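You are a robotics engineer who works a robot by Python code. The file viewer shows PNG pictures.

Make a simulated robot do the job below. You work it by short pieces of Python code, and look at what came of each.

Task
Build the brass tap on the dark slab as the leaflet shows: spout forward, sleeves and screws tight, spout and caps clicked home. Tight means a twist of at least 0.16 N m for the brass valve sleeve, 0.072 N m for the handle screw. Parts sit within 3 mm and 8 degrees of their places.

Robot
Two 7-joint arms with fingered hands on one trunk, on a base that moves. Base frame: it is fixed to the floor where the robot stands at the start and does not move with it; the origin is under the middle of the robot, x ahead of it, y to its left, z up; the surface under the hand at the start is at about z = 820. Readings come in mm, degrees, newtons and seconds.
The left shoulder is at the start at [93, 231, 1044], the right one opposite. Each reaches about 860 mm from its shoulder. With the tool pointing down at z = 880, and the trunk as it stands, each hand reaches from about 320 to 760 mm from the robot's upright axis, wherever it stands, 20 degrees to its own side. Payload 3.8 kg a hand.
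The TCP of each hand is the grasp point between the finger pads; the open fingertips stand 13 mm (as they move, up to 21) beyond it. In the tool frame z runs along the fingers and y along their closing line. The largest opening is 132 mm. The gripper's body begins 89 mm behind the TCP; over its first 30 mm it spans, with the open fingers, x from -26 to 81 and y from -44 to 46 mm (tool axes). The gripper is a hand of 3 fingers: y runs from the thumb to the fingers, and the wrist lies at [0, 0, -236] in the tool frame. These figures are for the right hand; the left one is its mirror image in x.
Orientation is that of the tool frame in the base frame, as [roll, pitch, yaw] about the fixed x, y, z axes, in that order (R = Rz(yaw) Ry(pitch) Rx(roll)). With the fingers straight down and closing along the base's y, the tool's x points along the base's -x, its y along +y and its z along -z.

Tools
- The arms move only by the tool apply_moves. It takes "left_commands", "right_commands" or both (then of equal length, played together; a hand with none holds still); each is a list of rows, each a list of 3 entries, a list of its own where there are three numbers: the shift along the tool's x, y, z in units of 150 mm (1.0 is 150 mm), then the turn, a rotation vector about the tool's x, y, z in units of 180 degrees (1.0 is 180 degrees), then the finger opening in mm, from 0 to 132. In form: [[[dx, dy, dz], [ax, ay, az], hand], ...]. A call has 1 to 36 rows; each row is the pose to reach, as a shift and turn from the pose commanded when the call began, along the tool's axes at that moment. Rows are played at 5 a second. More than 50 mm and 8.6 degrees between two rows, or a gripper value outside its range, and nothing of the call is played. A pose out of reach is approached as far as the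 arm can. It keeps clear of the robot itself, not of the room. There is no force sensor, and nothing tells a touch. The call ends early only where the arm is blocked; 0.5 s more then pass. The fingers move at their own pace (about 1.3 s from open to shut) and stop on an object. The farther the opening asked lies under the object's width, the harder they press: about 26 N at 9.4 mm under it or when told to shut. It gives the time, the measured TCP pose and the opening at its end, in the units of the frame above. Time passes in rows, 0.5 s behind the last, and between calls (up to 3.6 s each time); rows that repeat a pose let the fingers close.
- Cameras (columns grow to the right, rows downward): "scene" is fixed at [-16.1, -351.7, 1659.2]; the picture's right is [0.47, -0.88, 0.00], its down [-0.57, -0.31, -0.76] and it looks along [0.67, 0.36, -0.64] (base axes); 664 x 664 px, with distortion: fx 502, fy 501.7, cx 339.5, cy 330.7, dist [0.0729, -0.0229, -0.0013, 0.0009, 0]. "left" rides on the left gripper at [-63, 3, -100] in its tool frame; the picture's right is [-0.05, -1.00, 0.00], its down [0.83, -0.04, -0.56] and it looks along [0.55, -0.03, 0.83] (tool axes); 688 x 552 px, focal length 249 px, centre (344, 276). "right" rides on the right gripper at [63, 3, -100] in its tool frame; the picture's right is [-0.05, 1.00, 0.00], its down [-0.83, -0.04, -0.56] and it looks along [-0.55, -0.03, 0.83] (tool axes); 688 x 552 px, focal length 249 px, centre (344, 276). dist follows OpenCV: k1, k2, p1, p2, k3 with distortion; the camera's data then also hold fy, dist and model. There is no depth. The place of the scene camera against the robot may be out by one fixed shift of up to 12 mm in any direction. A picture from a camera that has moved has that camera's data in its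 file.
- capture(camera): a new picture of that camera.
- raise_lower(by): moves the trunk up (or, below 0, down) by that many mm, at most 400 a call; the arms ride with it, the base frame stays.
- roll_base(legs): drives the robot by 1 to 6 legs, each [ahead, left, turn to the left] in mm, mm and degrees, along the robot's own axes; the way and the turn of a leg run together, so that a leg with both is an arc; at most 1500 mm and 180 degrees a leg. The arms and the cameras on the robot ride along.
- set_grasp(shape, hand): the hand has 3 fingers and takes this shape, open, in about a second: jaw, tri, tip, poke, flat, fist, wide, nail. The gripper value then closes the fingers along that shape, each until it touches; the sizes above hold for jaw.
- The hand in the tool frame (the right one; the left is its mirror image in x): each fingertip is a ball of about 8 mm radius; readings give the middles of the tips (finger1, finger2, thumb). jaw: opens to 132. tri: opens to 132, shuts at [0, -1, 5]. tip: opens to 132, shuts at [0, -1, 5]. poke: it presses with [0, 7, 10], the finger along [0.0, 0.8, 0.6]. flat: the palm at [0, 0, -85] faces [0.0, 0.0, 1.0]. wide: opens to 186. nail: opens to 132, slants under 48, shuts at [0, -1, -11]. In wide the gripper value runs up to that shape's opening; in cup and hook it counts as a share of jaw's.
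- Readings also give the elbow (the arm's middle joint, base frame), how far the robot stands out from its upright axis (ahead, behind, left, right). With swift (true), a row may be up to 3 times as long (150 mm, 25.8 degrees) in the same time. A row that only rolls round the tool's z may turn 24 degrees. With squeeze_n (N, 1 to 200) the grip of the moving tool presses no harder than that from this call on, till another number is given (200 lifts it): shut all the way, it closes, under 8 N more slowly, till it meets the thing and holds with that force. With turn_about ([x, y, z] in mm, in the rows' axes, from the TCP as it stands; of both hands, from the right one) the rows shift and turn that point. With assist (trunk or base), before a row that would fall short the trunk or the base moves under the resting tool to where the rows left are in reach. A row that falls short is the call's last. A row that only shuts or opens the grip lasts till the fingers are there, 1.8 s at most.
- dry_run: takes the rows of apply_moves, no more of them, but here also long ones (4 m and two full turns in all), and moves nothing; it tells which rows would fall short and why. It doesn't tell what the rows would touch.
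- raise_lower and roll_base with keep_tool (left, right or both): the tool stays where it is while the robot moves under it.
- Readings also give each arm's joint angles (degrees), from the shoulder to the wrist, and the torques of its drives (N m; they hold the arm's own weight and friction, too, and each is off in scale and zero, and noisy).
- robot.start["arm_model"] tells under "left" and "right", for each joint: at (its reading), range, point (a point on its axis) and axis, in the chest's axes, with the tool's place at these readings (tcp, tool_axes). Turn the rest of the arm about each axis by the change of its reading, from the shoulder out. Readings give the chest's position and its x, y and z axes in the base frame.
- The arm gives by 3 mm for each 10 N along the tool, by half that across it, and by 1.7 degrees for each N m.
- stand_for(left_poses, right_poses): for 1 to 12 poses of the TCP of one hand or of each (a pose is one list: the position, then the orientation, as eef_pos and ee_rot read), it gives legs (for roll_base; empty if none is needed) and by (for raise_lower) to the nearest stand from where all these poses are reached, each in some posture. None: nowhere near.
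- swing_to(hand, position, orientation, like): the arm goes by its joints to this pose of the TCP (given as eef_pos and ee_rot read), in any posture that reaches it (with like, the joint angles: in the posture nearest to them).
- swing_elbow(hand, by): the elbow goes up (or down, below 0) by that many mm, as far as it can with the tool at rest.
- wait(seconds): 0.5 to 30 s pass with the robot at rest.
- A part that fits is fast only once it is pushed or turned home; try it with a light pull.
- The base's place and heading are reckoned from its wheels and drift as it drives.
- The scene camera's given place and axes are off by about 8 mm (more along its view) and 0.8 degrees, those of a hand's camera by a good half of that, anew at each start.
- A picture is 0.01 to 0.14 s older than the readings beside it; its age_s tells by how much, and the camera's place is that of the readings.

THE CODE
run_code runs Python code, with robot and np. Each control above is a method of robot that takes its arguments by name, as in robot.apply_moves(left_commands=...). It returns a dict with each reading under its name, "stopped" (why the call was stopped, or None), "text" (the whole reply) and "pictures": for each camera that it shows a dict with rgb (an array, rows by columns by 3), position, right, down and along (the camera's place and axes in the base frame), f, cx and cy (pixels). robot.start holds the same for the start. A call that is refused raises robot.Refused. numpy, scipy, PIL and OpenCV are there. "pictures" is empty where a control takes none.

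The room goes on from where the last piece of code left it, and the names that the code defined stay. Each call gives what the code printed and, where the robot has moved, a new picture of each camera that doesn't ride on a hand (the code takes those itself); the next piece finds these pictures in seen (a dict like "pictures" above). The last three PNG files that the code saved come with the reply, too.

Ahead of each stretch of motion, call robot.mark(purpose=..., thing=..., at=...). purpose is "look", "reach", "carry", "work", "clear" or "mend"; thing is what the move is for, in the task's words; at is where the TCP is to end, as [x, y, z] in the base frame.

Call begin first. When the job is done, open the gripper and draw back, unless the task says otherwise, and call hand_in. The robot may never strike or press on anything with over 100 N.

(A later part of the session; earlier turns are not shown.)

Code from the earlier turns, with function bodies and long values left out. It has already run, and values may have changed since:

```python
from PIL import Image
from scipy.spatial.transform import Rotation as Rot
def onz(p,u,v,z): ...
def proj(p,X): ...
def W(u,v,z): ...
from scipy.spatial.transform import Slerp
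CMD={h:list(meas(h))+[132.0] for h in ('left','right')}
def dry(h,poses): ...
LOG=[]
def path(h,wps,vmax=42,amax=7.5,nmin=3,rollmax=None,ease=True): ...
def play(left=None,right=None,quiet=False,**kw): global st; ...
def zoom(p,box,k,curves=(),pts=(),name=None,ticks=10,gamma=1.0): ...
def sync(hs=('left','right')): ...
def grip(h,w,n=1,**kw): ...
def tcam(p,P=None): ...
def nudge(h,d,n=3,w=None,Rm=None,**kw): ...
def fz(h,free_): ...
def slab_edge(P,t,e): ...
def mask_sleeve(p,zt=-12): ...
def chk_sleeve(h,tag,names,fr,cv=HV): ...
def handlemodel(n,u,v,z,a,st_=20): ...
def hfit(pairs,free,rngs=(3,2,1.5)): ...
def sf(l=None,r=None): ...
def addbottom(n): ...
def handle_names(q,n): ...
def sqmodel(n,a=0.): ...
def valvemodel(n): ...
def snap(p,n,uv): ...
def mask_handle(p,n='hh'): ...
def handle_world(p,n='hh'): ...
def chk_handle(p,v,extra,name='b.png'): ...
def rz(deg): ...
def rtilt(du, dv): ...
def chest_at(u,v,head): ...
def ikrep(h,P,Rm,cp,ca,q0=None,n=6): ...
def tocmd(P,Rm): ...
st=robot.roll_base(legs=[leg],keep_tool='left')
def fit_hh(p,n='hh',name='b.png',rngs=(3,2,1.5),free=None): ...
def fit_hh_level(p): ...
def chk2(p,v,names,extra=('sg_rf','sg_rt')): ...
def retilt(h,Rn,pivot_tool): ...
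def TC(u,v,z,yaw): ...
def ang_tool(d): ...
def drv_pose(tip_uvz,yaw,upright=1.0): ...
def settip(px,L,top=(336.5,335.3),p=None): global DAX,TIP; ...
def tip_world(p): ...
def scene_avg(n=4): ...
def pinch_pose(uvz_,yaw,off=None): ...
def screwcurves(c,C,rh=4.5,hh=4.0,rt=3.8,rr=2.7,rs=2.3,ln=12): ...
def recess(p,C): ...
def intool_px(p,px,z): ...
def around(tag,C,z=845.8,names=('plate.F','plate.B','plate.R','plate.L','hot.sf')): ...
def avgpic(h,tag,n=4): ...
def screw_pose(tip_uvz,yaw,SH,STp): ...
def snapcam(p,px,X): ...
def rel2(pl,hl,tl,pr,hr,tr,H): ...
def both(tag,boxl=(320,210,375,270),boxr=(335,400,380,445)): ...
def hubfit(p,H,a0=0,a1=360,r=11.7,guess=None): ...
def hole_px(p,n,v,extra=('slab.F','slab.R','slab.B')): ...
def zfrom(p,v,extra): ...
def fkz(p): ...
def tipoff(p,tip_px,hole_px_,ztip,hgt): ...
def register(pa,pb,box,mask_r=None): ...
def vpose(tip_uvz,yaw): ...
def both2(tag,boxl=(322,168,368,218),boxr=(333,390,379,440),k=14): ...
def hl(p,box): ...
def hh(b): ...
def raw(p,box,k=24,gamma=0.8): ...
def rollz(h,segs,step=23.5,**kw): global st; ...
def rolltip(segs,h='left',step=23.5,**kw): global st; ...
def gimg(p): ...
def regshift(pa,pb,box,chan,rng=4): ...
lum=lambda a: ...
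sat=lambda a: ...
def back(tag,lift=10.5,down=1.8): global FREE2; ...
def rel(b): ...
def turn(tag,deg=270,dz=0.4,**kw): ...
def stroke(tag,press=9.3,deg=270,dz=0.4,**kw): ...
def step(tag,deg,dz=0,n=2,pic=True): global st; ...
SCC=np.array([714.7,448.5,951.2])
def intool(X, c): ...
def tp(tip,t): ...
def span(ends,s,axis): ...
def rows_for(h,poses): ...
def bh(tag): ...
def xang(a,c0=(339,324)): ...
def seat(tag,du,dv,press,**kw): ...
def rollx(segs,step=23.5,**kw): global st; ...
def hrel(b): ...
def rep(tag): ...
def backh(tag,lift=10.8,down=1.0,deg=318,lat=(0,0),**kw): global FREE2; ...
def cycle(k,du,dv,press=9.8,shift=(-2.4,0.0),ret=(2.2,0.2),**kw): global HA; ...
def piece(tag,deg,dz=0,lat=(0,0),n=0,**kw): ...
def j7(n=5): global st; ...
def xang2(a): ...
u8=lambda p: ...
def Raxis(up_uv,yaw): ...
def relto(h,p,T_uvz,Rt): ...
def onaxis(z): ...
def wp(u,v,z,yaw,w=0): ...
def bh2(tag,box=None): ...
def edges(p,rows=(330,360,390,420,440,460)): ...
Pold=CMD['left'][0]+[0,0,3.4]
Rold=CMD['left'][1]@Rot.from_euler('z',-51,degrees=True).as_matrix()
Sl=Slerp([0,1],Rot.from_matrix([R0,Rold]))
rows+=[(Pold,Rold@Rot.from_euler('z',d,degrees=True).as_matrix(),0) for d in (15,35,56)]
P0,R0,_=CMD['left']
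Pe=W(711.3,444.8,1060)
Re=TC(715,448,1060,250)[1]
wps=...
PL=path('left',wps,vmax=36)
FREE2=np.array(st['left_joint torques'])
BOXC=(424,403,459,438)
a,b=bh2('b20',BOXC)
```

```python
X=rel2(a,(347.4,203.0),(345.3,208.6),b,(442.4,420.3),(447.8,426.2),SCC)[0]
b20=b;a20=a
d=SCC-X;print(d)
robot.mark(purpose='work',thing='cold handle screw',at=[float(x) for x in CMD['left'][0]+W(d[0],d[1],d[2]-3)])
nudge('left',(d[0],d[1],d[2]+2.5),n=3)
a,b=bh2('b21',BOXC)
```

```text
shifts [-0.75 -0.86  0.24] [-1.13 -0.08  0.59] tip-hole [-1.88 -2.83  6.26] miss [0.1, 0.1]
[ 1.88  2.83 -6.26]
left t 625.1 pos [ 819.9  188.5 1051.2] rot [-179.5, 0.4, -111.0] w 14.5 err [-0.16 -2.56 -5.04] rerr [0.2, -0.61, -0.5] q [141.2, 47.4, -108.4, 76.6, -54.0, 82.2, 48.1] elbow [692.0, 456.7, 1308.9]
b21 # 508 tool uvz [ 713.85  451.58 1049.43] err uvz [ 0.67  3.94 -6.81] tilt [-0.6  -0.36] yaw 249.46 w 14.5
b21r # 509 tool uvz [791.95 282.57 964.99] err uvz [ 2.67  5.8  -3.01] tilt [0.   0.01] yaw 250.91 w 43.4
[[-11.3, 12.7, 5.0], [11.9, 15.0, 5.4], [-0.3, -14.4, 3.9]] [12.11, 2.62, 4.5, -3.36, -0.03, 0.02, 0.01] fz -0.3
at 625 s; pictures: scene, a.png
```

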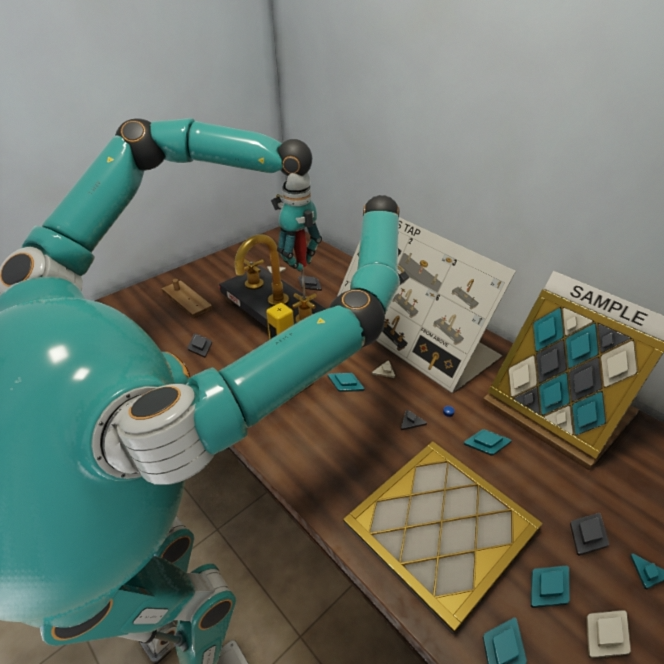

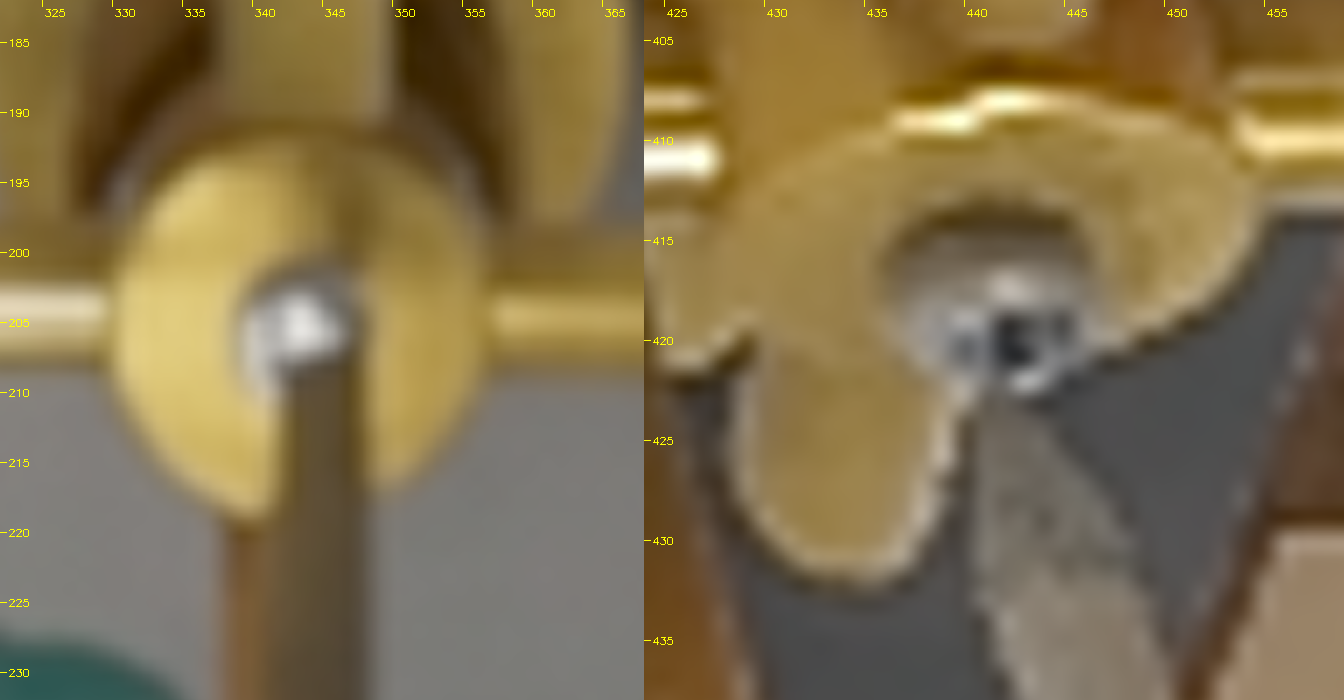

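```python
X=rel2(a,(343.7,206.4),(345.3,208.6),b,(442.3,420.0),(441.7,422.8),SCC)[0]
b21=b
d=SCC-X;print(d)
P,Rm,w=CMD['left'];f=[0.6,1,1,1,1,1,1];z=[0,0,0.06,0.25,0.55,0.85,1]
play(left=[(P+W(d[0]*p_,d[1]*p_,-10*q_),Rm,w) for p_,q_ in zip(f,z)])
a,b=bh2('b22',BOXC)
```

```text
shifts [ 0.51 -2.61  0.85] [-1.14 -0.01  0.74] tip-hole [ 1.43 -0.9   2.73] miss [0.1, 0.1]
[-1.43  0.9  -2.73]
left t 626.7 pos [ 819.9  193.5 1048.4] rot [-179.1, 0.1, -111.0] w 14.5 err [0.9  1.13 2.16] rerr [-0.23, -0.88, -0.5] q [140.9, 48.1, -108.4, 77.5, -54.4, 81.5, 48.2] elbow [689.0, 462.9, 1310.3]
b22 # 510 tool uvz [ 712.39  453.28 1048.24] err uvz [0.64 4.74 2.  ] tilt [-0.88  0.01] yaw 249.6 w 14.5
b22r # 511 tool uvz [791.39 281.8  964.07] err uvz [ 2.11  5.03 -3.93] tilt [-0.05 -0.15] yaw 250.97 w 43.4
[[-11.3, 12.7, 5.0], [11.9, 15.0, 5.4], [-0.3, -14.4, 3.5]] [6.35, 0.29, 1.74, -0.89, -0.17, -0.3, 0.04] fz -12.2
at 627 s; pictures: scene, a.png
```

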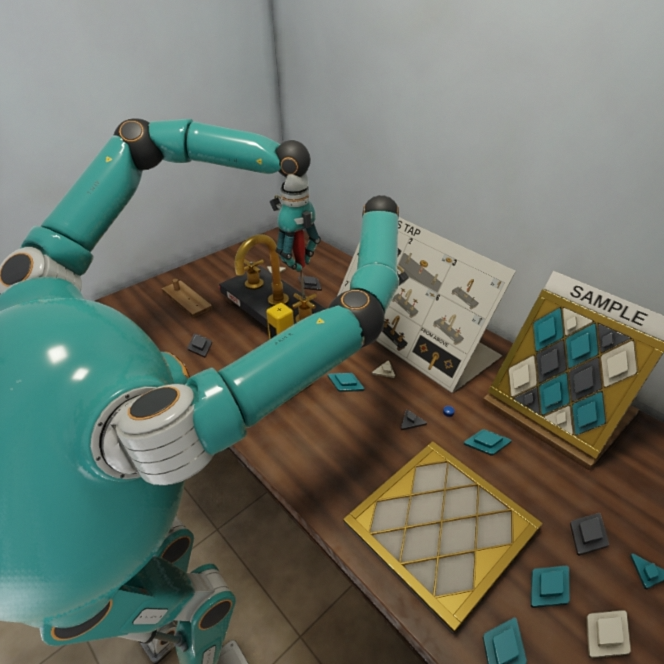

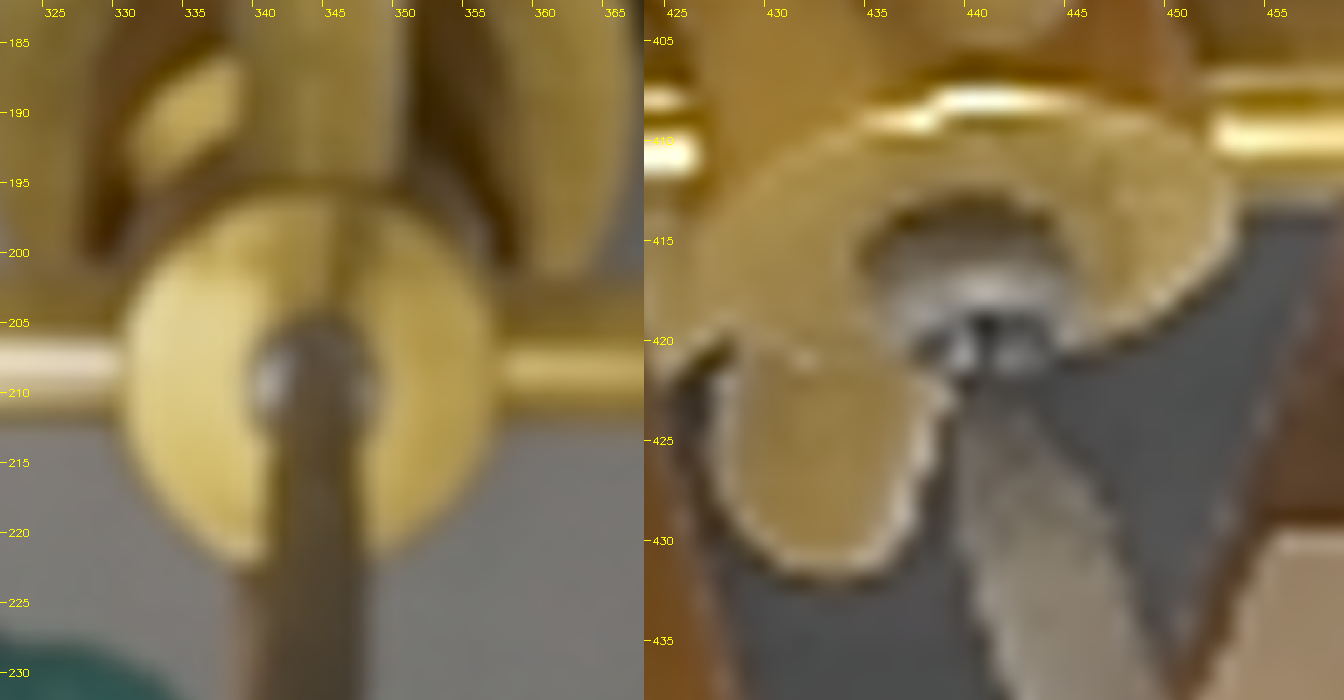

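```python
P,Rm,w=CMD['left']
rows=[(P+W(*d),Rm,w) for d in ((0,0,3.5),(0,-0.5,6),(0.2,-1.6,6),(0.3,-2.4,6),(0.3,-2.4,5),(0.3,-2.4,2),(0.3,-2.2,-1))]
play(left=rows)
a,b=bh2('b23',BOXC)
```

```text
left t 628.4 pos [ 817.7  190.2 1045.7] rot [-179.0, 0.2, -110.9] w 14.5 err [-0.86  0.    0.46] rerr [-0.17, -1.01, -0.4] q [140.9, 47.8, -108.3, 77.8, -54.6, 81.2, 48.9] elbow [686.9, 459.4, 1308.8]
b23 # 512 tool uvz [ 713.09  451.22 1044.8 ] err uvz [ 1.05  4.89 -0.45] tilt [-1.02 -0.13] yaw 249.66 w 14.5
b23r # 513 tool uvz [791.6  281.86 964.37] err uvz [ 2.32  5.09 -3.63] tilt [-0.06 -0.15] yaw 250.97 w 43.4
[[-11.3, 12.7, 5.0], [11.9, 15.0, 5.4], [-0.3, -14.4, 3.5]] [7.86, 0.36, 2.7, -1.54, 0.28, -0.08, 0.0] fz -9.2
at 628 s; pictures: scene, a.png
```

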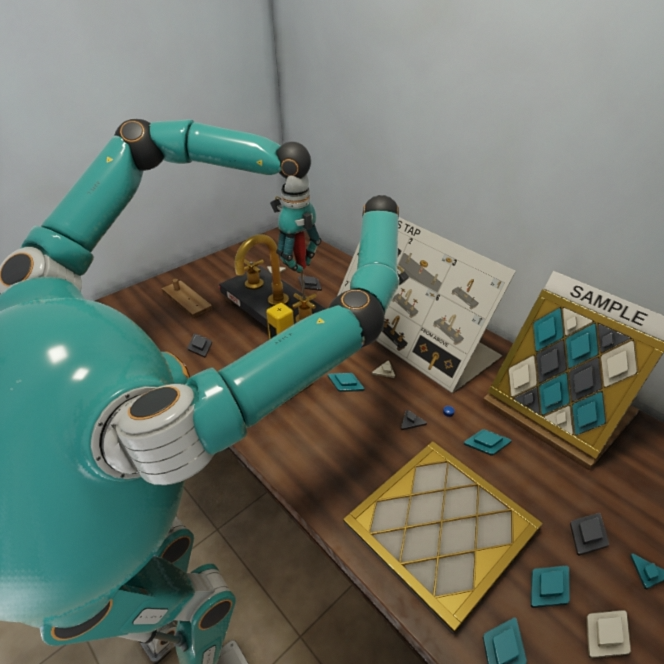

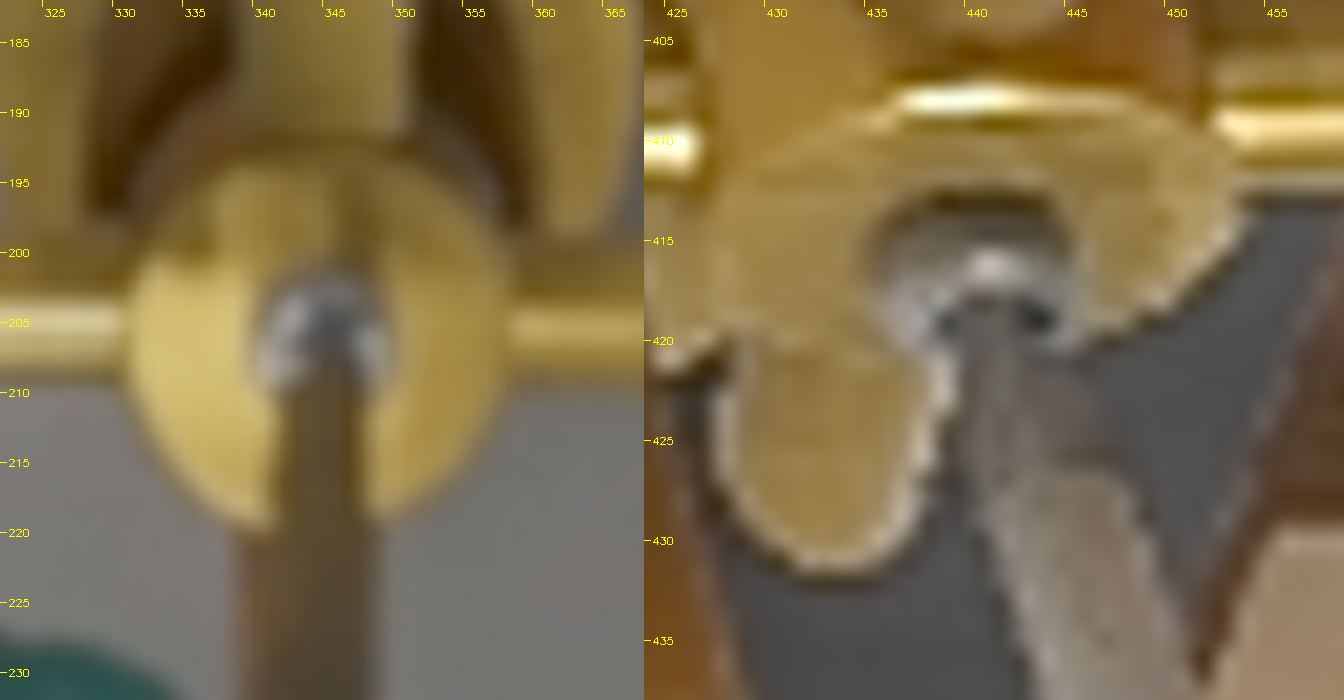

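```python
a23=a
rollx([(0,20,5),(94,0,4)])
print('fz',fz('left',FREE2),st['left_joint torques'])
a,b=bh2('b24',BOXC)
Image.fromarray(np.hstack([zoom(x,(260,220,420,480),3,gamma=0.6) for x in (a23,a)])).save('b.png')
```

```text
left t 630.7 pos [ 819.1  189.  1045.5] rot [-179.3, 1.0, 165.5] w 14.6 err [ 0.54 -1.2  20.26] rerr [-0.99, -0.71, 10.0] q [135.1, 49.6, -96.6, 77.9, -62.0, 86.8, -31.3] elbow [706.8, 466.0, 1276.8]
STOPPED stopped in row 9 (left hand): the arm was blocked; the commanded pose is now the measured one
t: 630.7
left_eef_pos: [819.1, 189.0, 1045.5]
left_ee_rot: [-179.3, 1.0, 165.5]
left_width: 14.6
left_shape: jaw
left_fingertips: [[-11.3, 12.7, 5.0], [11.9, 15.0, 5.4], [-0.3, -14.4, 3.5]]
left_joint angles: [135.1, 49.6, -96.6, 77.9, -62.0, 86.8, -31.3]
left_joint torques: [10.38, 1.61, 3.34, -2.45, -0.53, -0.36, -0.02]
left_elbow: [706.8, 466.0, 1276.8]
right_eef_pos: [835.8, 5.2, 965.2]
right_ee_rot: [-179.9, 0.0, -109.5]
right_width: 43.4
right_shape: jaw
right_fingertips: [[12.3, 30.1, 5.3], [-11.4, 29.4, 5.1], [0.0, -31.4, 3.9]]
right_joint angles: [113.3, 33.1, -68.7, 51.0, 90.0, -97.8, -138.0]
right_joint torques: [18.47, 4.49, 4.37, -0.15, 0.04, -0.17, 0.09]
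right_elbow: [552.1, -81.0, 1159.1]
left joints allow a turn about the tool's z of: [140.0, -220.0]
trunk travel left (down, up): [-416.0, 66.0]
robot x, y, heading: [269.0, 294.5, -19.7]
stands out: [702.0, 280.0, 391.0, 324.0]
chest position: [293.6, 284.3, 1117.2]
chest axes: [[0.873, -0.3195, -0.3685], [0.3436, 0.9391, -0.0001], [0.3461, -0.1265, 0.9296]]
stopped in row 9 (left hand): the arm was blocked; the commanded pose is now the measured one
fz -4.345796373531976 [10.38, 1.61, 3.34, -2.45, -0.53, -0.36, -0.02]
b24 # 514 tool uvz [ 713.14  449.68 1045.4 ] err uvz [ 1.1   3.35 20.16] tilt [-0.93  0.61] yaw 166.03 w 14.6
b24r # 515 tool uvz [791.81 283.89 965.53] err uvz [ 2.53  7.11 -2.47] tilt [-0.08  0.07] yaw 250.99 w 43.4
[[-11.3, 12.7, 5.0], [11.9, 15.0, 5.4], [-0.3, -14.4, 3.5]] [10.38, 1.61, 3.34, -2.45, -0.53, -0.36, -0.02] fz -4.3
at 631 s; pictures: scene, a.png, b.png
```

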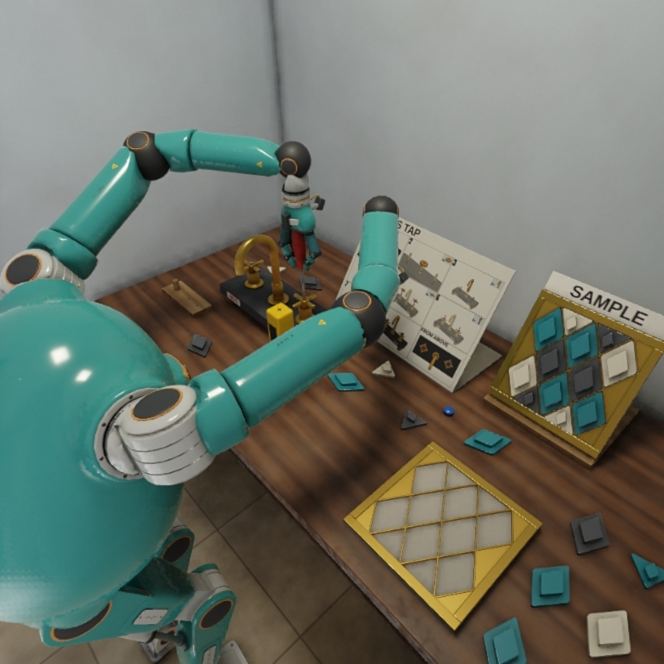

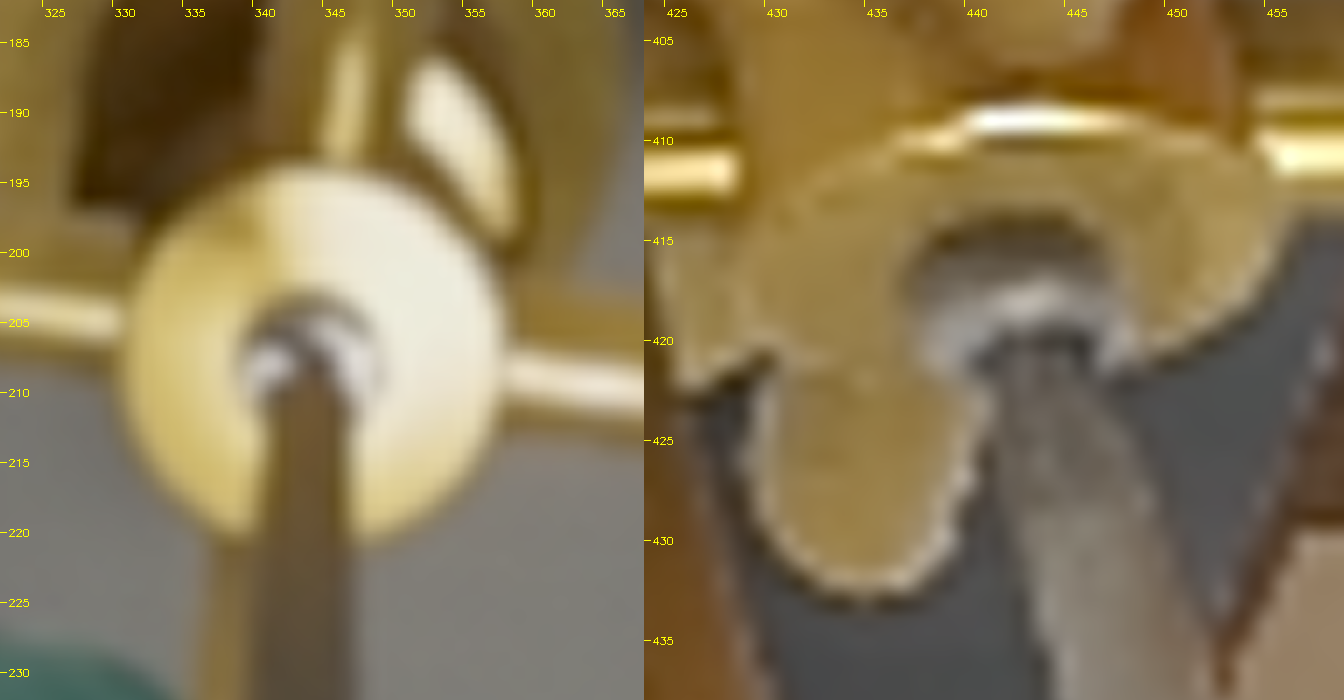

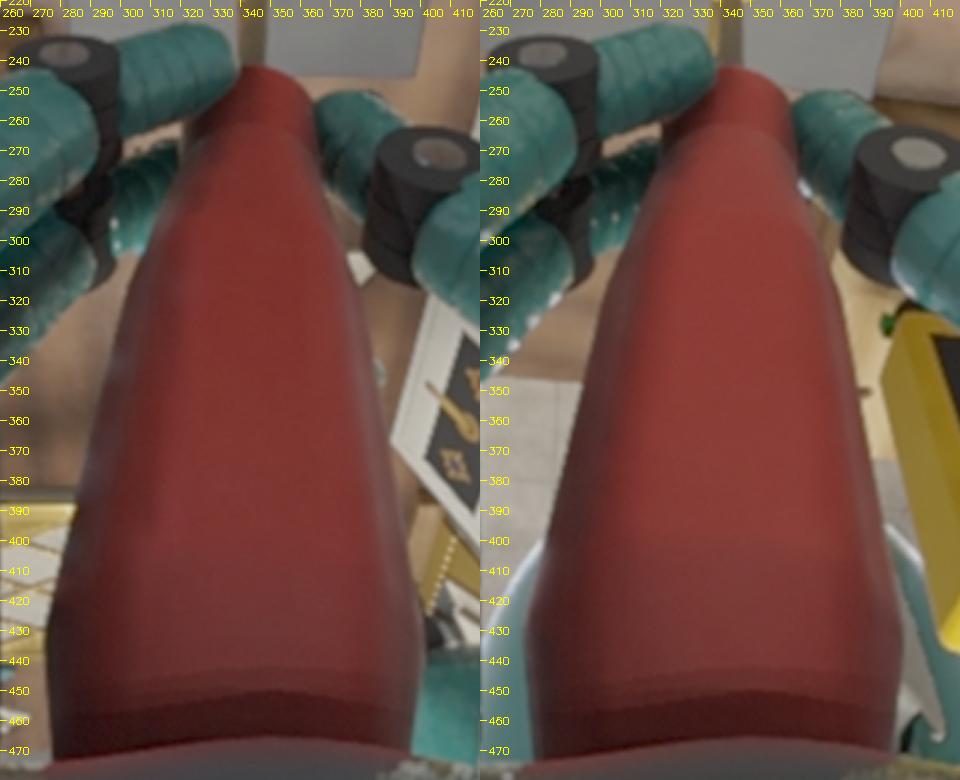

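```python
Pold=CMD['left'][0].copy();Rold=CMD['left'][1]@Rot.from_euler('z',-10,degrees=True).as_matrix()
sync(('left','right'));P0,R0,_=CMD['left']
Pold[2]=P0[2]-21.0
print(Pold,P0,np.degrees(Rot.from_matrix(Rold@R0.T).as_rotvec()))
Sl=Slerp([0,1],Rot.from_matrix([R0,Rold]))
rows=[(P0+(Pold-P0)*t,Sl(t).as_matrix(),0) for t in (0.15,0.45,0.75,0.95,1)]
play(left=rows)
Z0=j7(3)
```

```text
[ 818.56  190.2  1024.5 ] [ 819.1  189.  1045.5] [0.93 0.79 0.  ]
left t 632.0 pos [ 818.1  186.3 1045.2] rot [-179.4, 1.4, 165.8] w 14.6 err [-0.46 -3.9  20.7 ] rerr [-0.93, -1.21, 0.3] q [134.5, 49.4, -96.5, 77.9, -62.6, 86.4, -31.1] elbow [704.4, 468.3, 1281.0]
J7 [0.04, 0.03, 0.07, 0.01] mean 0.038 fz [-31.8 -32.1 -31.8 -31.5]
at 633 s; pictures: scene
```

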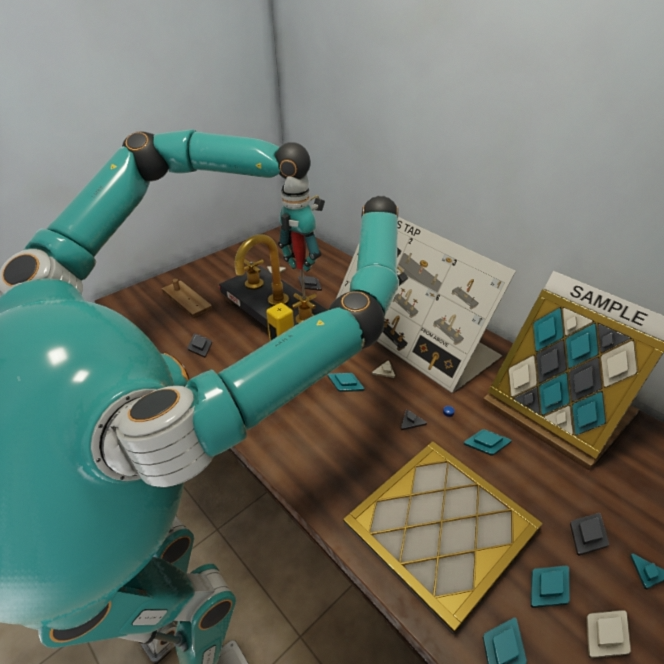

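```python
import io,contextlib
RD=[]
def nud(deg):
    with contextlib.redirect_stdout(io.StringIO()):
        r=rollx([(deg,0,1)])
    RD.append((st['left_joint torques'][6],round(fz('left',FREE2),1),st['left_joint angles'][6],st['left_fingertips'],st['stopped']));print(RD[-1])
    return r['stopped']
for k in range(3):
    if nud(21.5): break
a,b=bh2('b25',BOXC)
```

```text
(-0.04, -33.7, -52.1, [[-12.1, 12.3, 3.8], [11.9, 15.0, 5.4], [-0.3, -14.4, 3.5]], None)
(-0.15, -32.8, -73.0, [[-12.1, 12.3, 3.8], [11.9, 15.0, 5.4], [-0.3, -14.4, 3.5]], None)
(-0.07, -30.8, -93.9, [[-12.1, 12.3, 3.8], [11.8, 14.7, 5.6], [-0.3, -14.4, 3.5]], None)
b25 # 516 tool uvz [ 712.94  448.61 1043.73] err uvz [ 0.89  2.28 19.23] tilt [-1.12  0.35] yaw 101.48 w 15.0
b25r # 517 tool uvz [789.11 281.97 965.69] err uvz [0.54 4.94 0.49] tilt [-0.16 -0.07] yaw 251.0 w 43.4
[[-12.1, 12.3, 3.8], [11.8, 14.7, 5.6], [-0.3, -14.4, 3.5]] [-2.45, -2.72, -4.37, 1.6, -0.39, -0.17, -0.07] fz -30.8
at 635 s; pictures: scene, a.png
```

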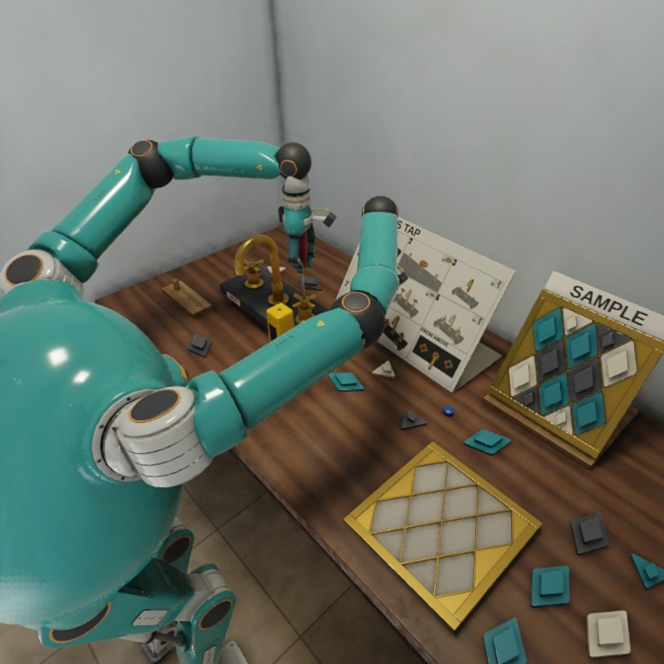

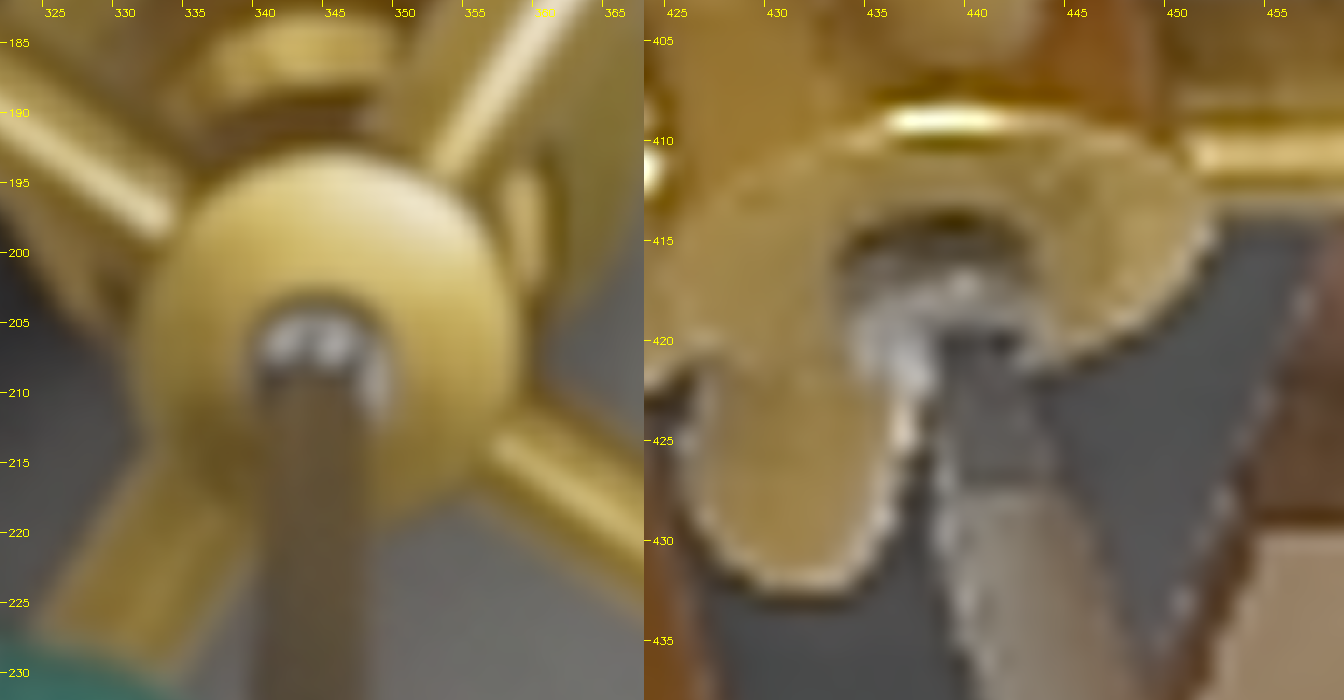

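```python
for k in range(3):
    if nud(21.5): break
a,b=bh2('b26',BOXC)
print(np.mean([r[0] for r in RD]))
```

```text
(0.01, -30.5, -115.2, [[-12.1, 12.3, 3.8], [11.8, 14.7, 5.6], [-0.3, -14.4, 3.5]], None)
(-0.03, -31.1, -136.1, [[-12.1, 12.3, 3.8], [10.6, 14.1, 3.7], [-0.2, -16.0, 2.6]], None)
(-0.12, -29.9, -157.3, [[-11.1, 11.5, 3.7], [11.9, 13.5, 3.9], [-0.2, -16.0, 2.6]], None)
b26 # 518 tool uvz [ 713.82  448.18 1045.26] err uvz [ 1.77  1.85 20.76] tilt [-0.92  0.4 ] yaw 37.23 w 14.9
b26r # 519 tool uvz [788.92 281.99 965.16] err uvz [ 0.35  4.96 -0.04] tilt [-0.12 -0.05] yaw 250.99 w 43.4
[[-11.1, 11.5, 3.7], [11.9, 13.5, 3.9], [-0.2, -16.0, 2.6]] [-1.94, -2.26, -4.4, 1.5, -0.34, -0.62, -0.12] fz -29.9
-0.06666666666666667
at 637 s; pictures: scene, a.png
```

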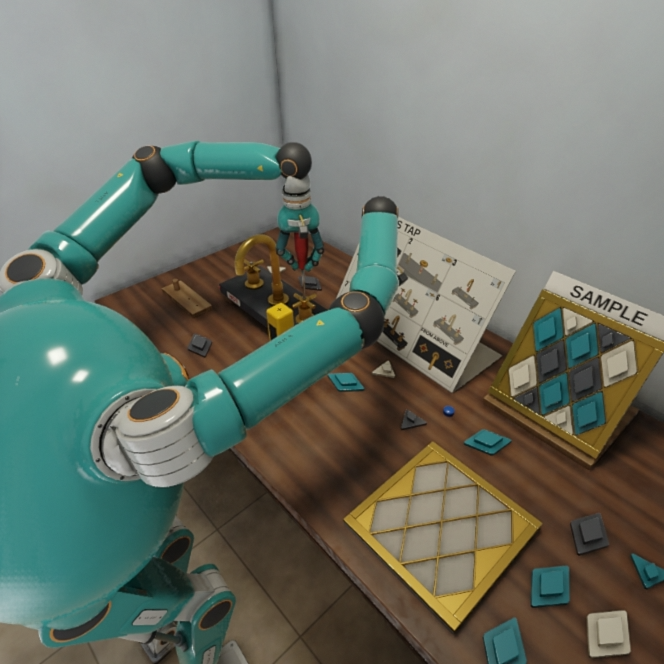

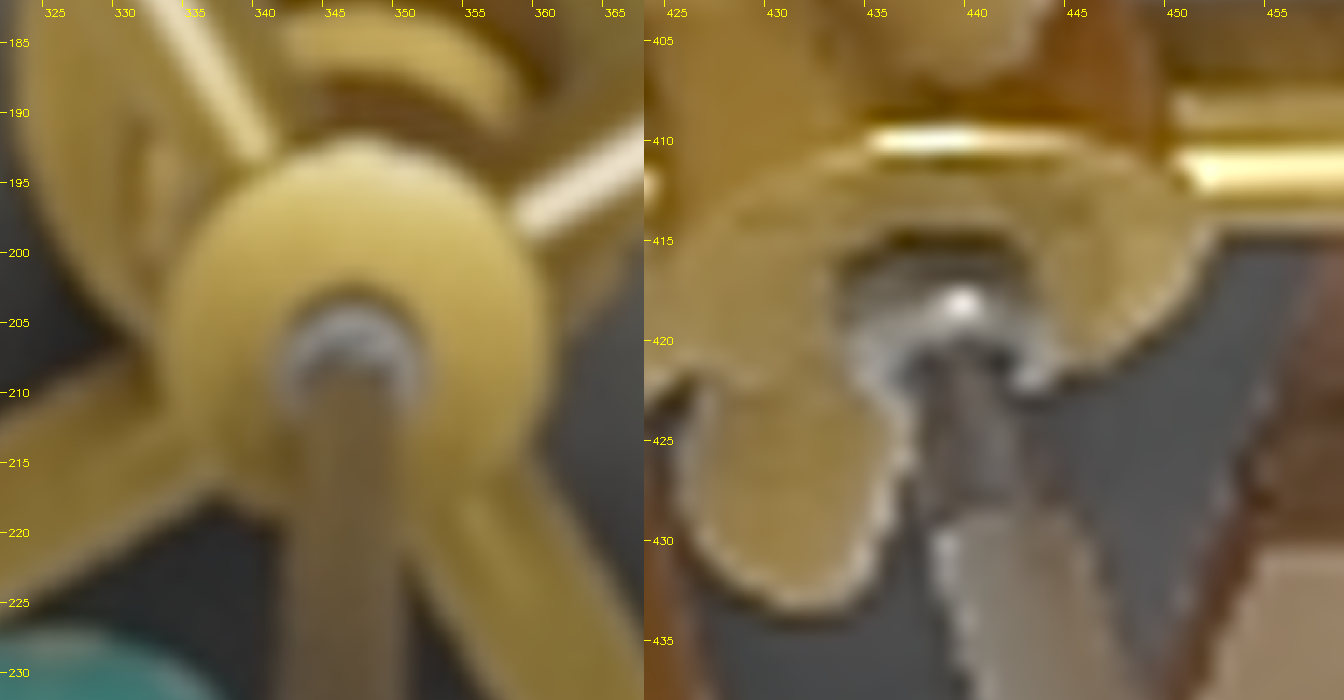

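```python
P0,R0,_=CMD['left']
Pe=W(480.5,340.8,1000);Re=TC(0,0,0,12)[1]
wps=[(P0+[0,0,48],R0,0),(W(670,441,1088),TC(0,0,0,34)[1],0),wp(540,412,1084,24),wp(486,356,1052,15),(Pe,Re,0)]
PL=path('left',wps,vmax=32);print(len(PL),dry('left',PL+[(Pe-[0,0,72],Re,0)]))
```

```text
13 every row is in reach
left fingertips at the last pose, as now bent (base frame): [[558.0, 151.0, 920.0], [582.0, 154.0, 920.0], [564.0, 180.0, 921.0]]
at 637 s; pictures: scene
```

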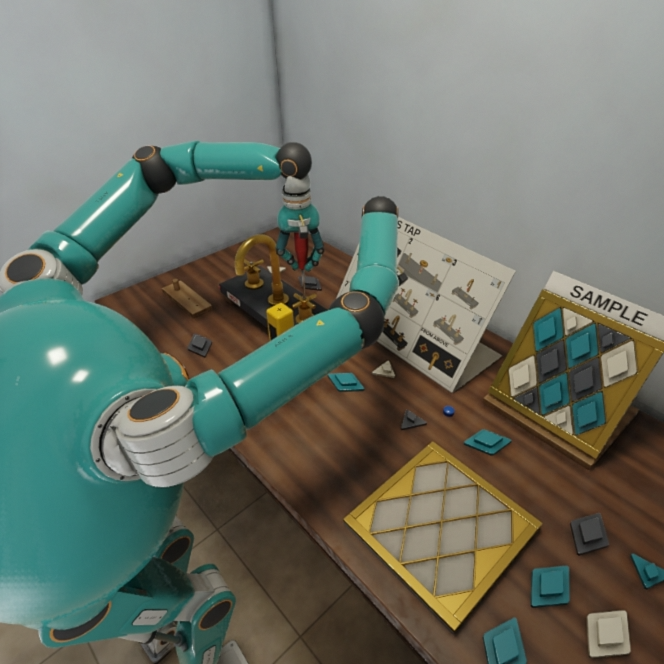

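```python
robot.mark(purpose='carry',thing='red screwdriver back to its block',at=[float(x) for x in Pe-[0,0,72]])
play(left=PL)
FREE3=np.array(st['left_joint torques'])
a=avgpic('left','b27',3);b=avgpic('right','b27r',5)
Image.fromarray(np.hstack([zoom(a,(320,185,370,235),14,gamma=0.7,ticks=5),zoom(b,BOXC,20,gamma=0.7,ticks=5)])).save('a.png')
Image.fromarray(u8(a)).save('b.png');print(st['left_fingertips'])
```

```text
left t 640.2 pos [568.  163.7 996.8] rot [-180.0, -0.3, 11.6] w 13.9 err [ 2.72 -2.1  -3.2 ] rerr [0.06, -0.29, 0.1] q [131.6, 41.7, -79.5, 117.9, -67.9, 82.0, -135.0] elbow [706.4, 424.8, 1262.1]
b27 # 520 tool uvz [485.55 341.83 995.49] err uvz [ 5.05  1.03 -4.51] tilt [-0.28 -0.22] yaw 12.19 w 13.9
b27r # 521 tool uvz [792.16 281.65 963.65] err uvz [ 3.59  4.63 -1.55] tilt [-0.04 -0.04] yaw 250.91 w 43.4
[[-11.9, 12.0, 5.2], [11.9, 14.6, 4.3], [-0.1, -14.8, 4.2]]
at 640 s; pictures: scene, a.png, b.png
```

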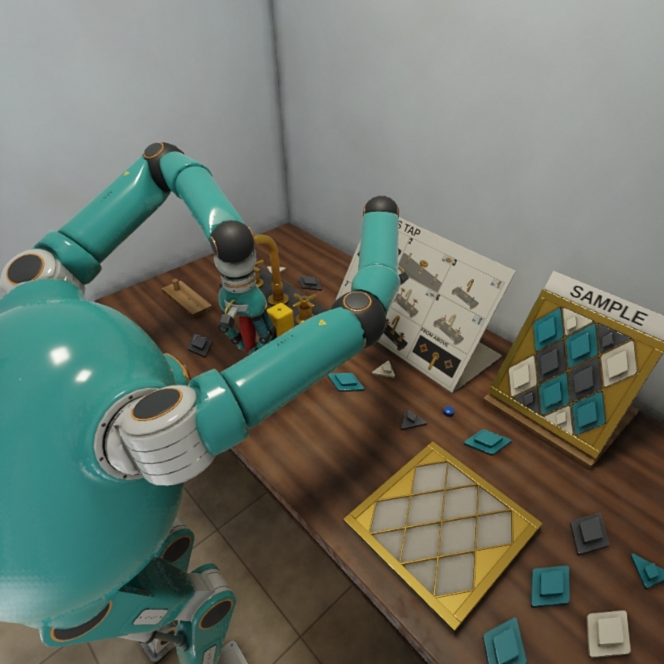

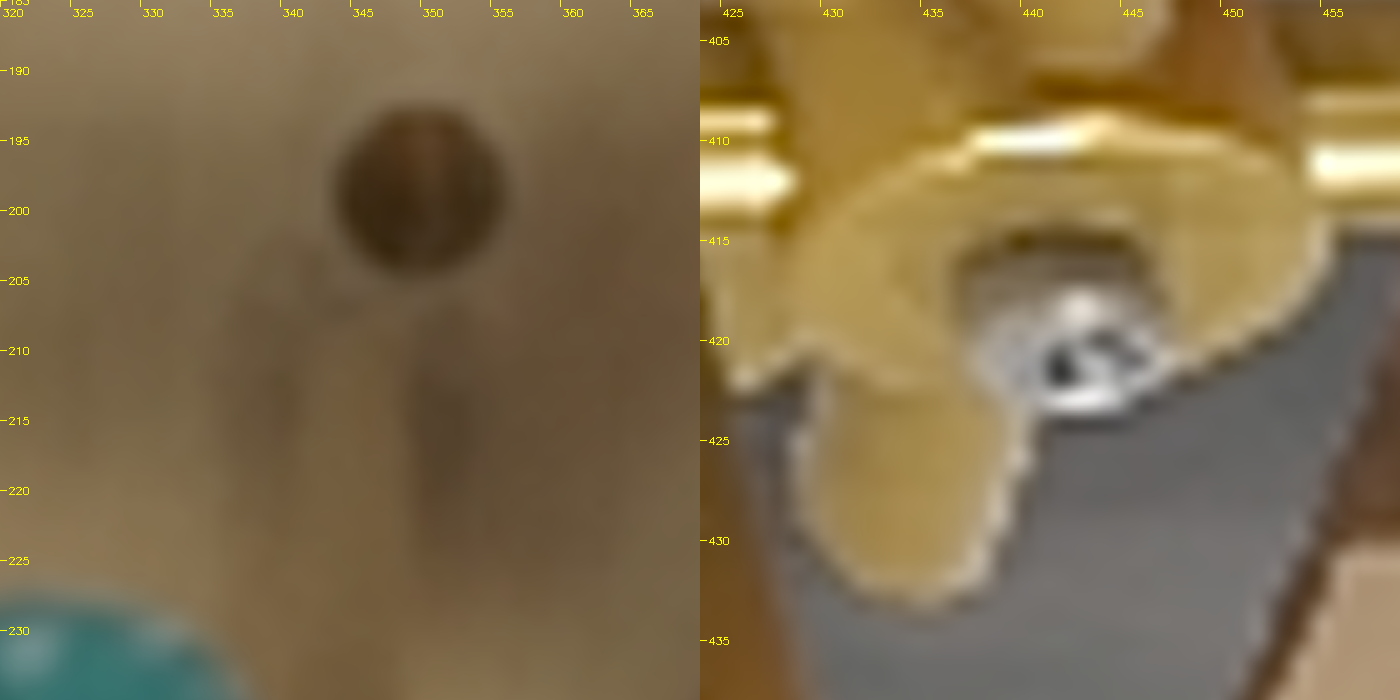

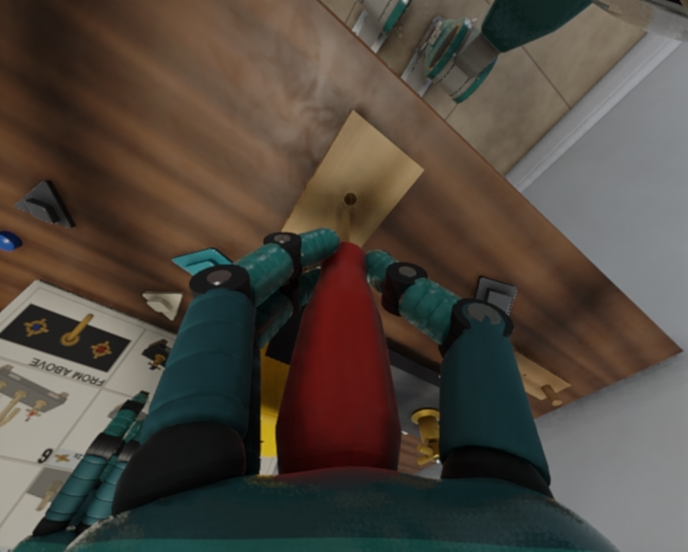

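```python
c=tcam(a);H=onz(c,350,198.6,890);T=onz(c,345.5,208.3,898.3);d=H-T;print(H,T,d)
nudge('left',(d[0],d[1],-5.5),n=3)
a=avgpic('left','b28',3)
zoom(a,(320,185,370,235),14,gamma=0.7,ticks=5,name='a.png');
```

```text
[480.53 344.05 890.  ] [487.27 343.99 898.3 ] [-6.74  0.06 -8.3 ]
left t 641.1 pos [563. 168. 991.] rot [179.9, -0.3, 11.6] w 13.9 err [ 4.08 -0.05 -3.5 ] rerr [-0.04, -0.31, 0.1] q [131.3, 41.6, -79.6, 119.5, -68.4, 81.3, -133.5] elbow [709.5, 423.7, 1262.4]
b28 # 522 tool uvz [479.   344.94 991.86] err uvz [ 5.24  4.09 -2.64] tilt [-0.2  -0.29] yaw 12.34 w 13.9
at 641 s; pictures: scene, a.png
```

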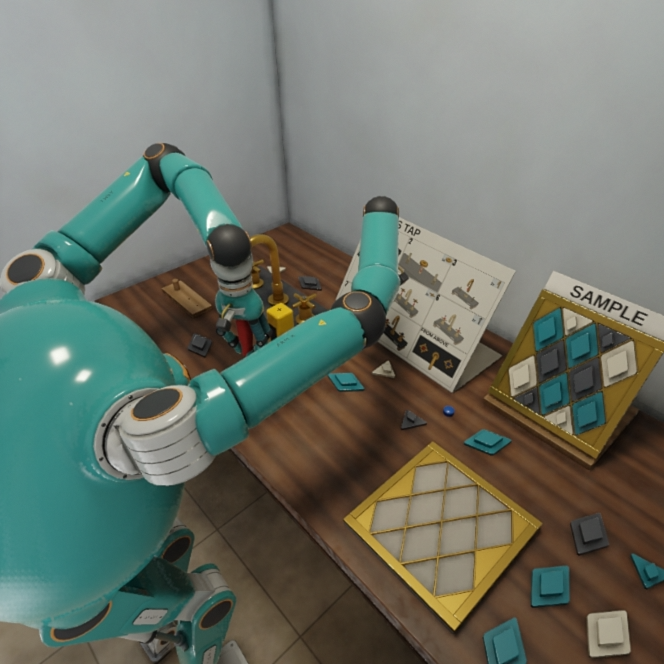

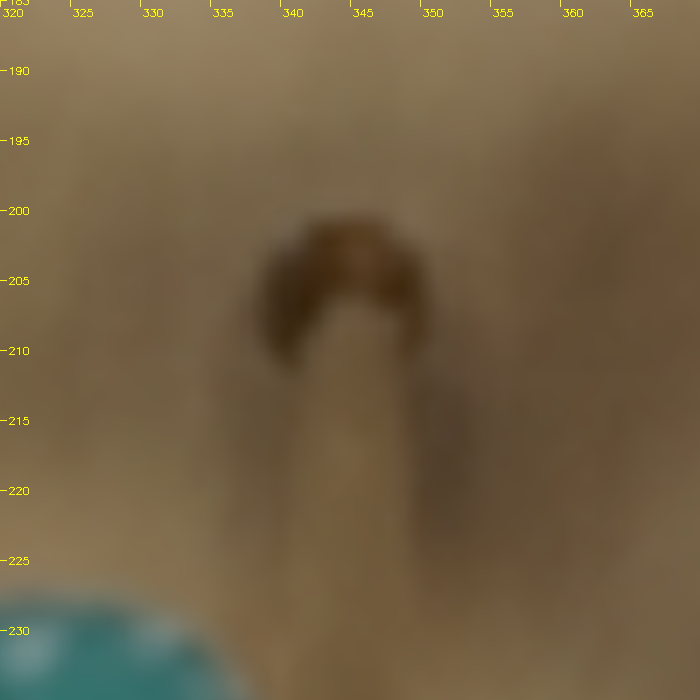

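```python
nudge('left',(0.7,0,-14),n=3)
f=fz('left',FREE3);print(f,st['left_fingertips'])
if abs(f)<3.5:
    nudge('left',(1.5,0.5,-51.5),n=5)
    print(fz('left',FREE3),st['left_fingertips'],st['left_joint torques'])
a=avgpic('left','b29',2)
Image.fromarray(u8(a)).save('b.png')
```

```text
left t 642.0 pos [561.4 164.7 976.8] rot [-180.0, -0.3, 11.6] w 13.9 err [ 1.82 -3.12 -3.7 ] rerr [0.06, -0.29, 0.1] q [130.0, 40.7, -80.6, 119.9, -70.4, 80.3, -132.7] elbow [709.1, 423.1, 1256.6]
-0.6462724031925174 [[-11.9, 12.0, 5.2], [11.9, 14.6, 4.3], [-0.1, -14.8, 4.2]]
left t 643.3 pos [563.1 167.1 924.1] rot [179.8, -0.2, 11.2] w 13.9 err [ 1.94 -0.7  -4.9 ] rerr [-0.16, -0.24, -0.3] q [125.9, 39.0, -85.5, 122.0, -77.9, 75.8, -130.9] elbow [716.0, 416.3, 1227.7]
1.5616280790912582 [[-11.9, 12.0, 5.2], [11.9, 14.6, 4.3], [-0.1, -14.8, 4.2]] [10.43, 3.36, 5.39, -1.32, -0.05, 0.09, 0.04]
b29 # 523 tool uvz [479.94 343.99 925.04] err uvz [ 3.99  2.64 -3.96] tilt [-0.37  0.  ] yaw 11.74 w 13.9
at 643 s; pictures: scene, b.png
```

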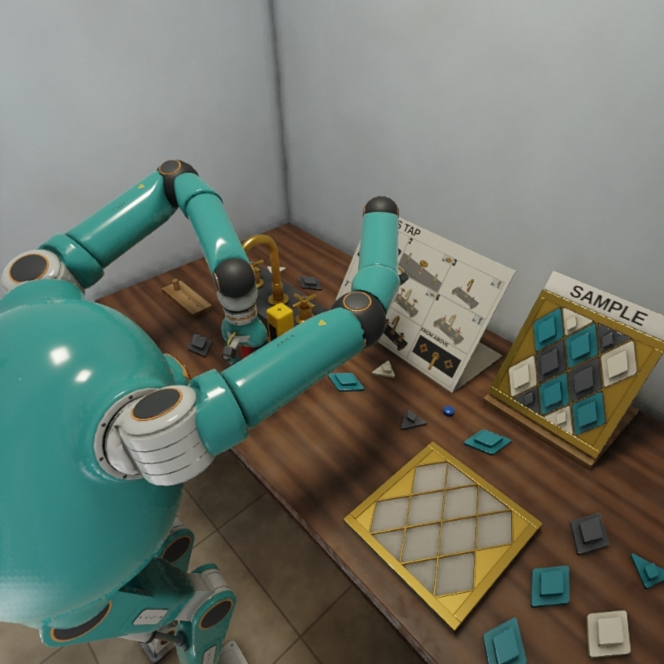

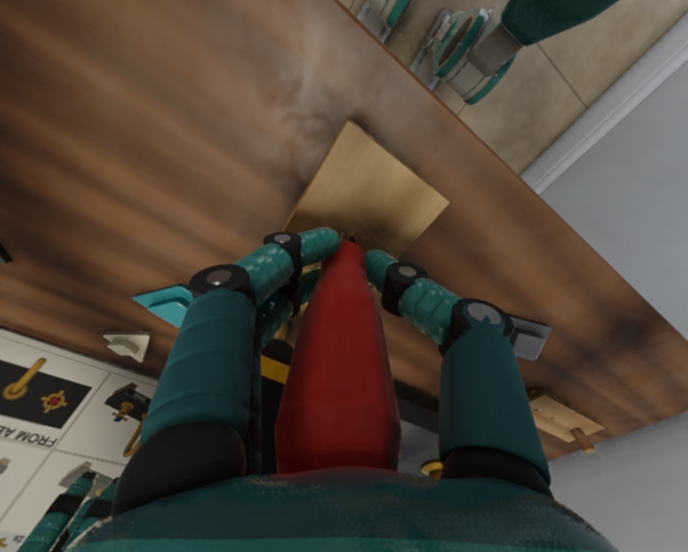

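```python
robot.mark(purpose='clear',thing='red screwdriver',at=[float(x) for x in CMD['left'][0]+[0,0,125]])
grip('left',48)
print(st['left_fingertips'])
a=avgpic('left','b30',2)
Image.fromarray(u8(a)).save('b.png')
print(type(LOG),len(LOG))
RC=np.array([681,787,826.])
c_=[]
for i,p in (LOG.items() if isinstance(LOG,dict) else enumerate(LOG)):
    try:
        c=tcam(p);uv=proj(c,RC)[0];dd=RC-np.array(c['position']);dist=np.linalg.norm(dd)
        if dd@np.array(c['along'])>0 and 15<uv[0]<673 and 15<uv[1]<537: c_.append((round(dd@np.array(c['along'])),i,uv.round(),round(np.degrees(np.arcsin(-dd[2]/dist)))))
    except Exception as e: pass
c_.sort(key=lambda x:x[0]);print(c_[:25])
```

```text
left t 644.7 pos [563.7 166.4 925.5] rot [179.7, -0.4, 11.3] w 47.8 err [ 2.54 -1.4  -3.5 ] rerr [-0.22, -0.45, -0.2] q [126.0, 39.1, -85.5, 122.0, -77.9, 75.8, -130.8] elbow [718.8, 413.2, 1228.2]
[[-12.5, 32.3, 4.7], [12.1, 31.8, 4.8], [-0.5, -33.7, 3.0]]
b30 # 524 tool uvz [481.15 343.6  925.61] err uvz [ 5.19  2.25 -3.39] tilt [-0.42 -0.04] yaw 11.73 w 47.8
<class 'list'> 525
[(157, 79, array([653.,  38.]), 47), (172, 209, array([491., 311.]), 40), (172, 211, array([486., 311.]), 40), (173, 210, array([487., 312.]), 40), (175, 238, array([453.,  41.]), 74), (176, 239, array([453.,  45.]), 74), (177, 212, array([482., 306.]), 42), (177, 213, array([482., 306.]), 42), (177, 236, array([452.,  42.]), 74), (177, 237, array([452.,  42.]), 74), (181, 46, array([449.,  46.]), 71), (181, 191, array([209., 110.]), 66), (181, 235, array([453.,  45.]), 74), (182, 45, array([448.,  47.]), 71), (185, 189, array([210., 111.]), 66), (185, 234, array([451.,  46.]), 74), (188, 229, array([429., 341.]), 39), (189, 208, array([475., 293.]), 44), (189, 232, array([444.,  41.]), 74), (189, 233, array([449.,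  50.]), 75), (191, 230, array([427., 336.]), 40), (192, 187, array([215., 108.]), 67), (192, 214, array([472., 293.]), 45), (195, 185, array([218., 109.]), 68), (199, 227, array([429., 325.]), 42)]
at 645 s; pictures: scene, b.png
```

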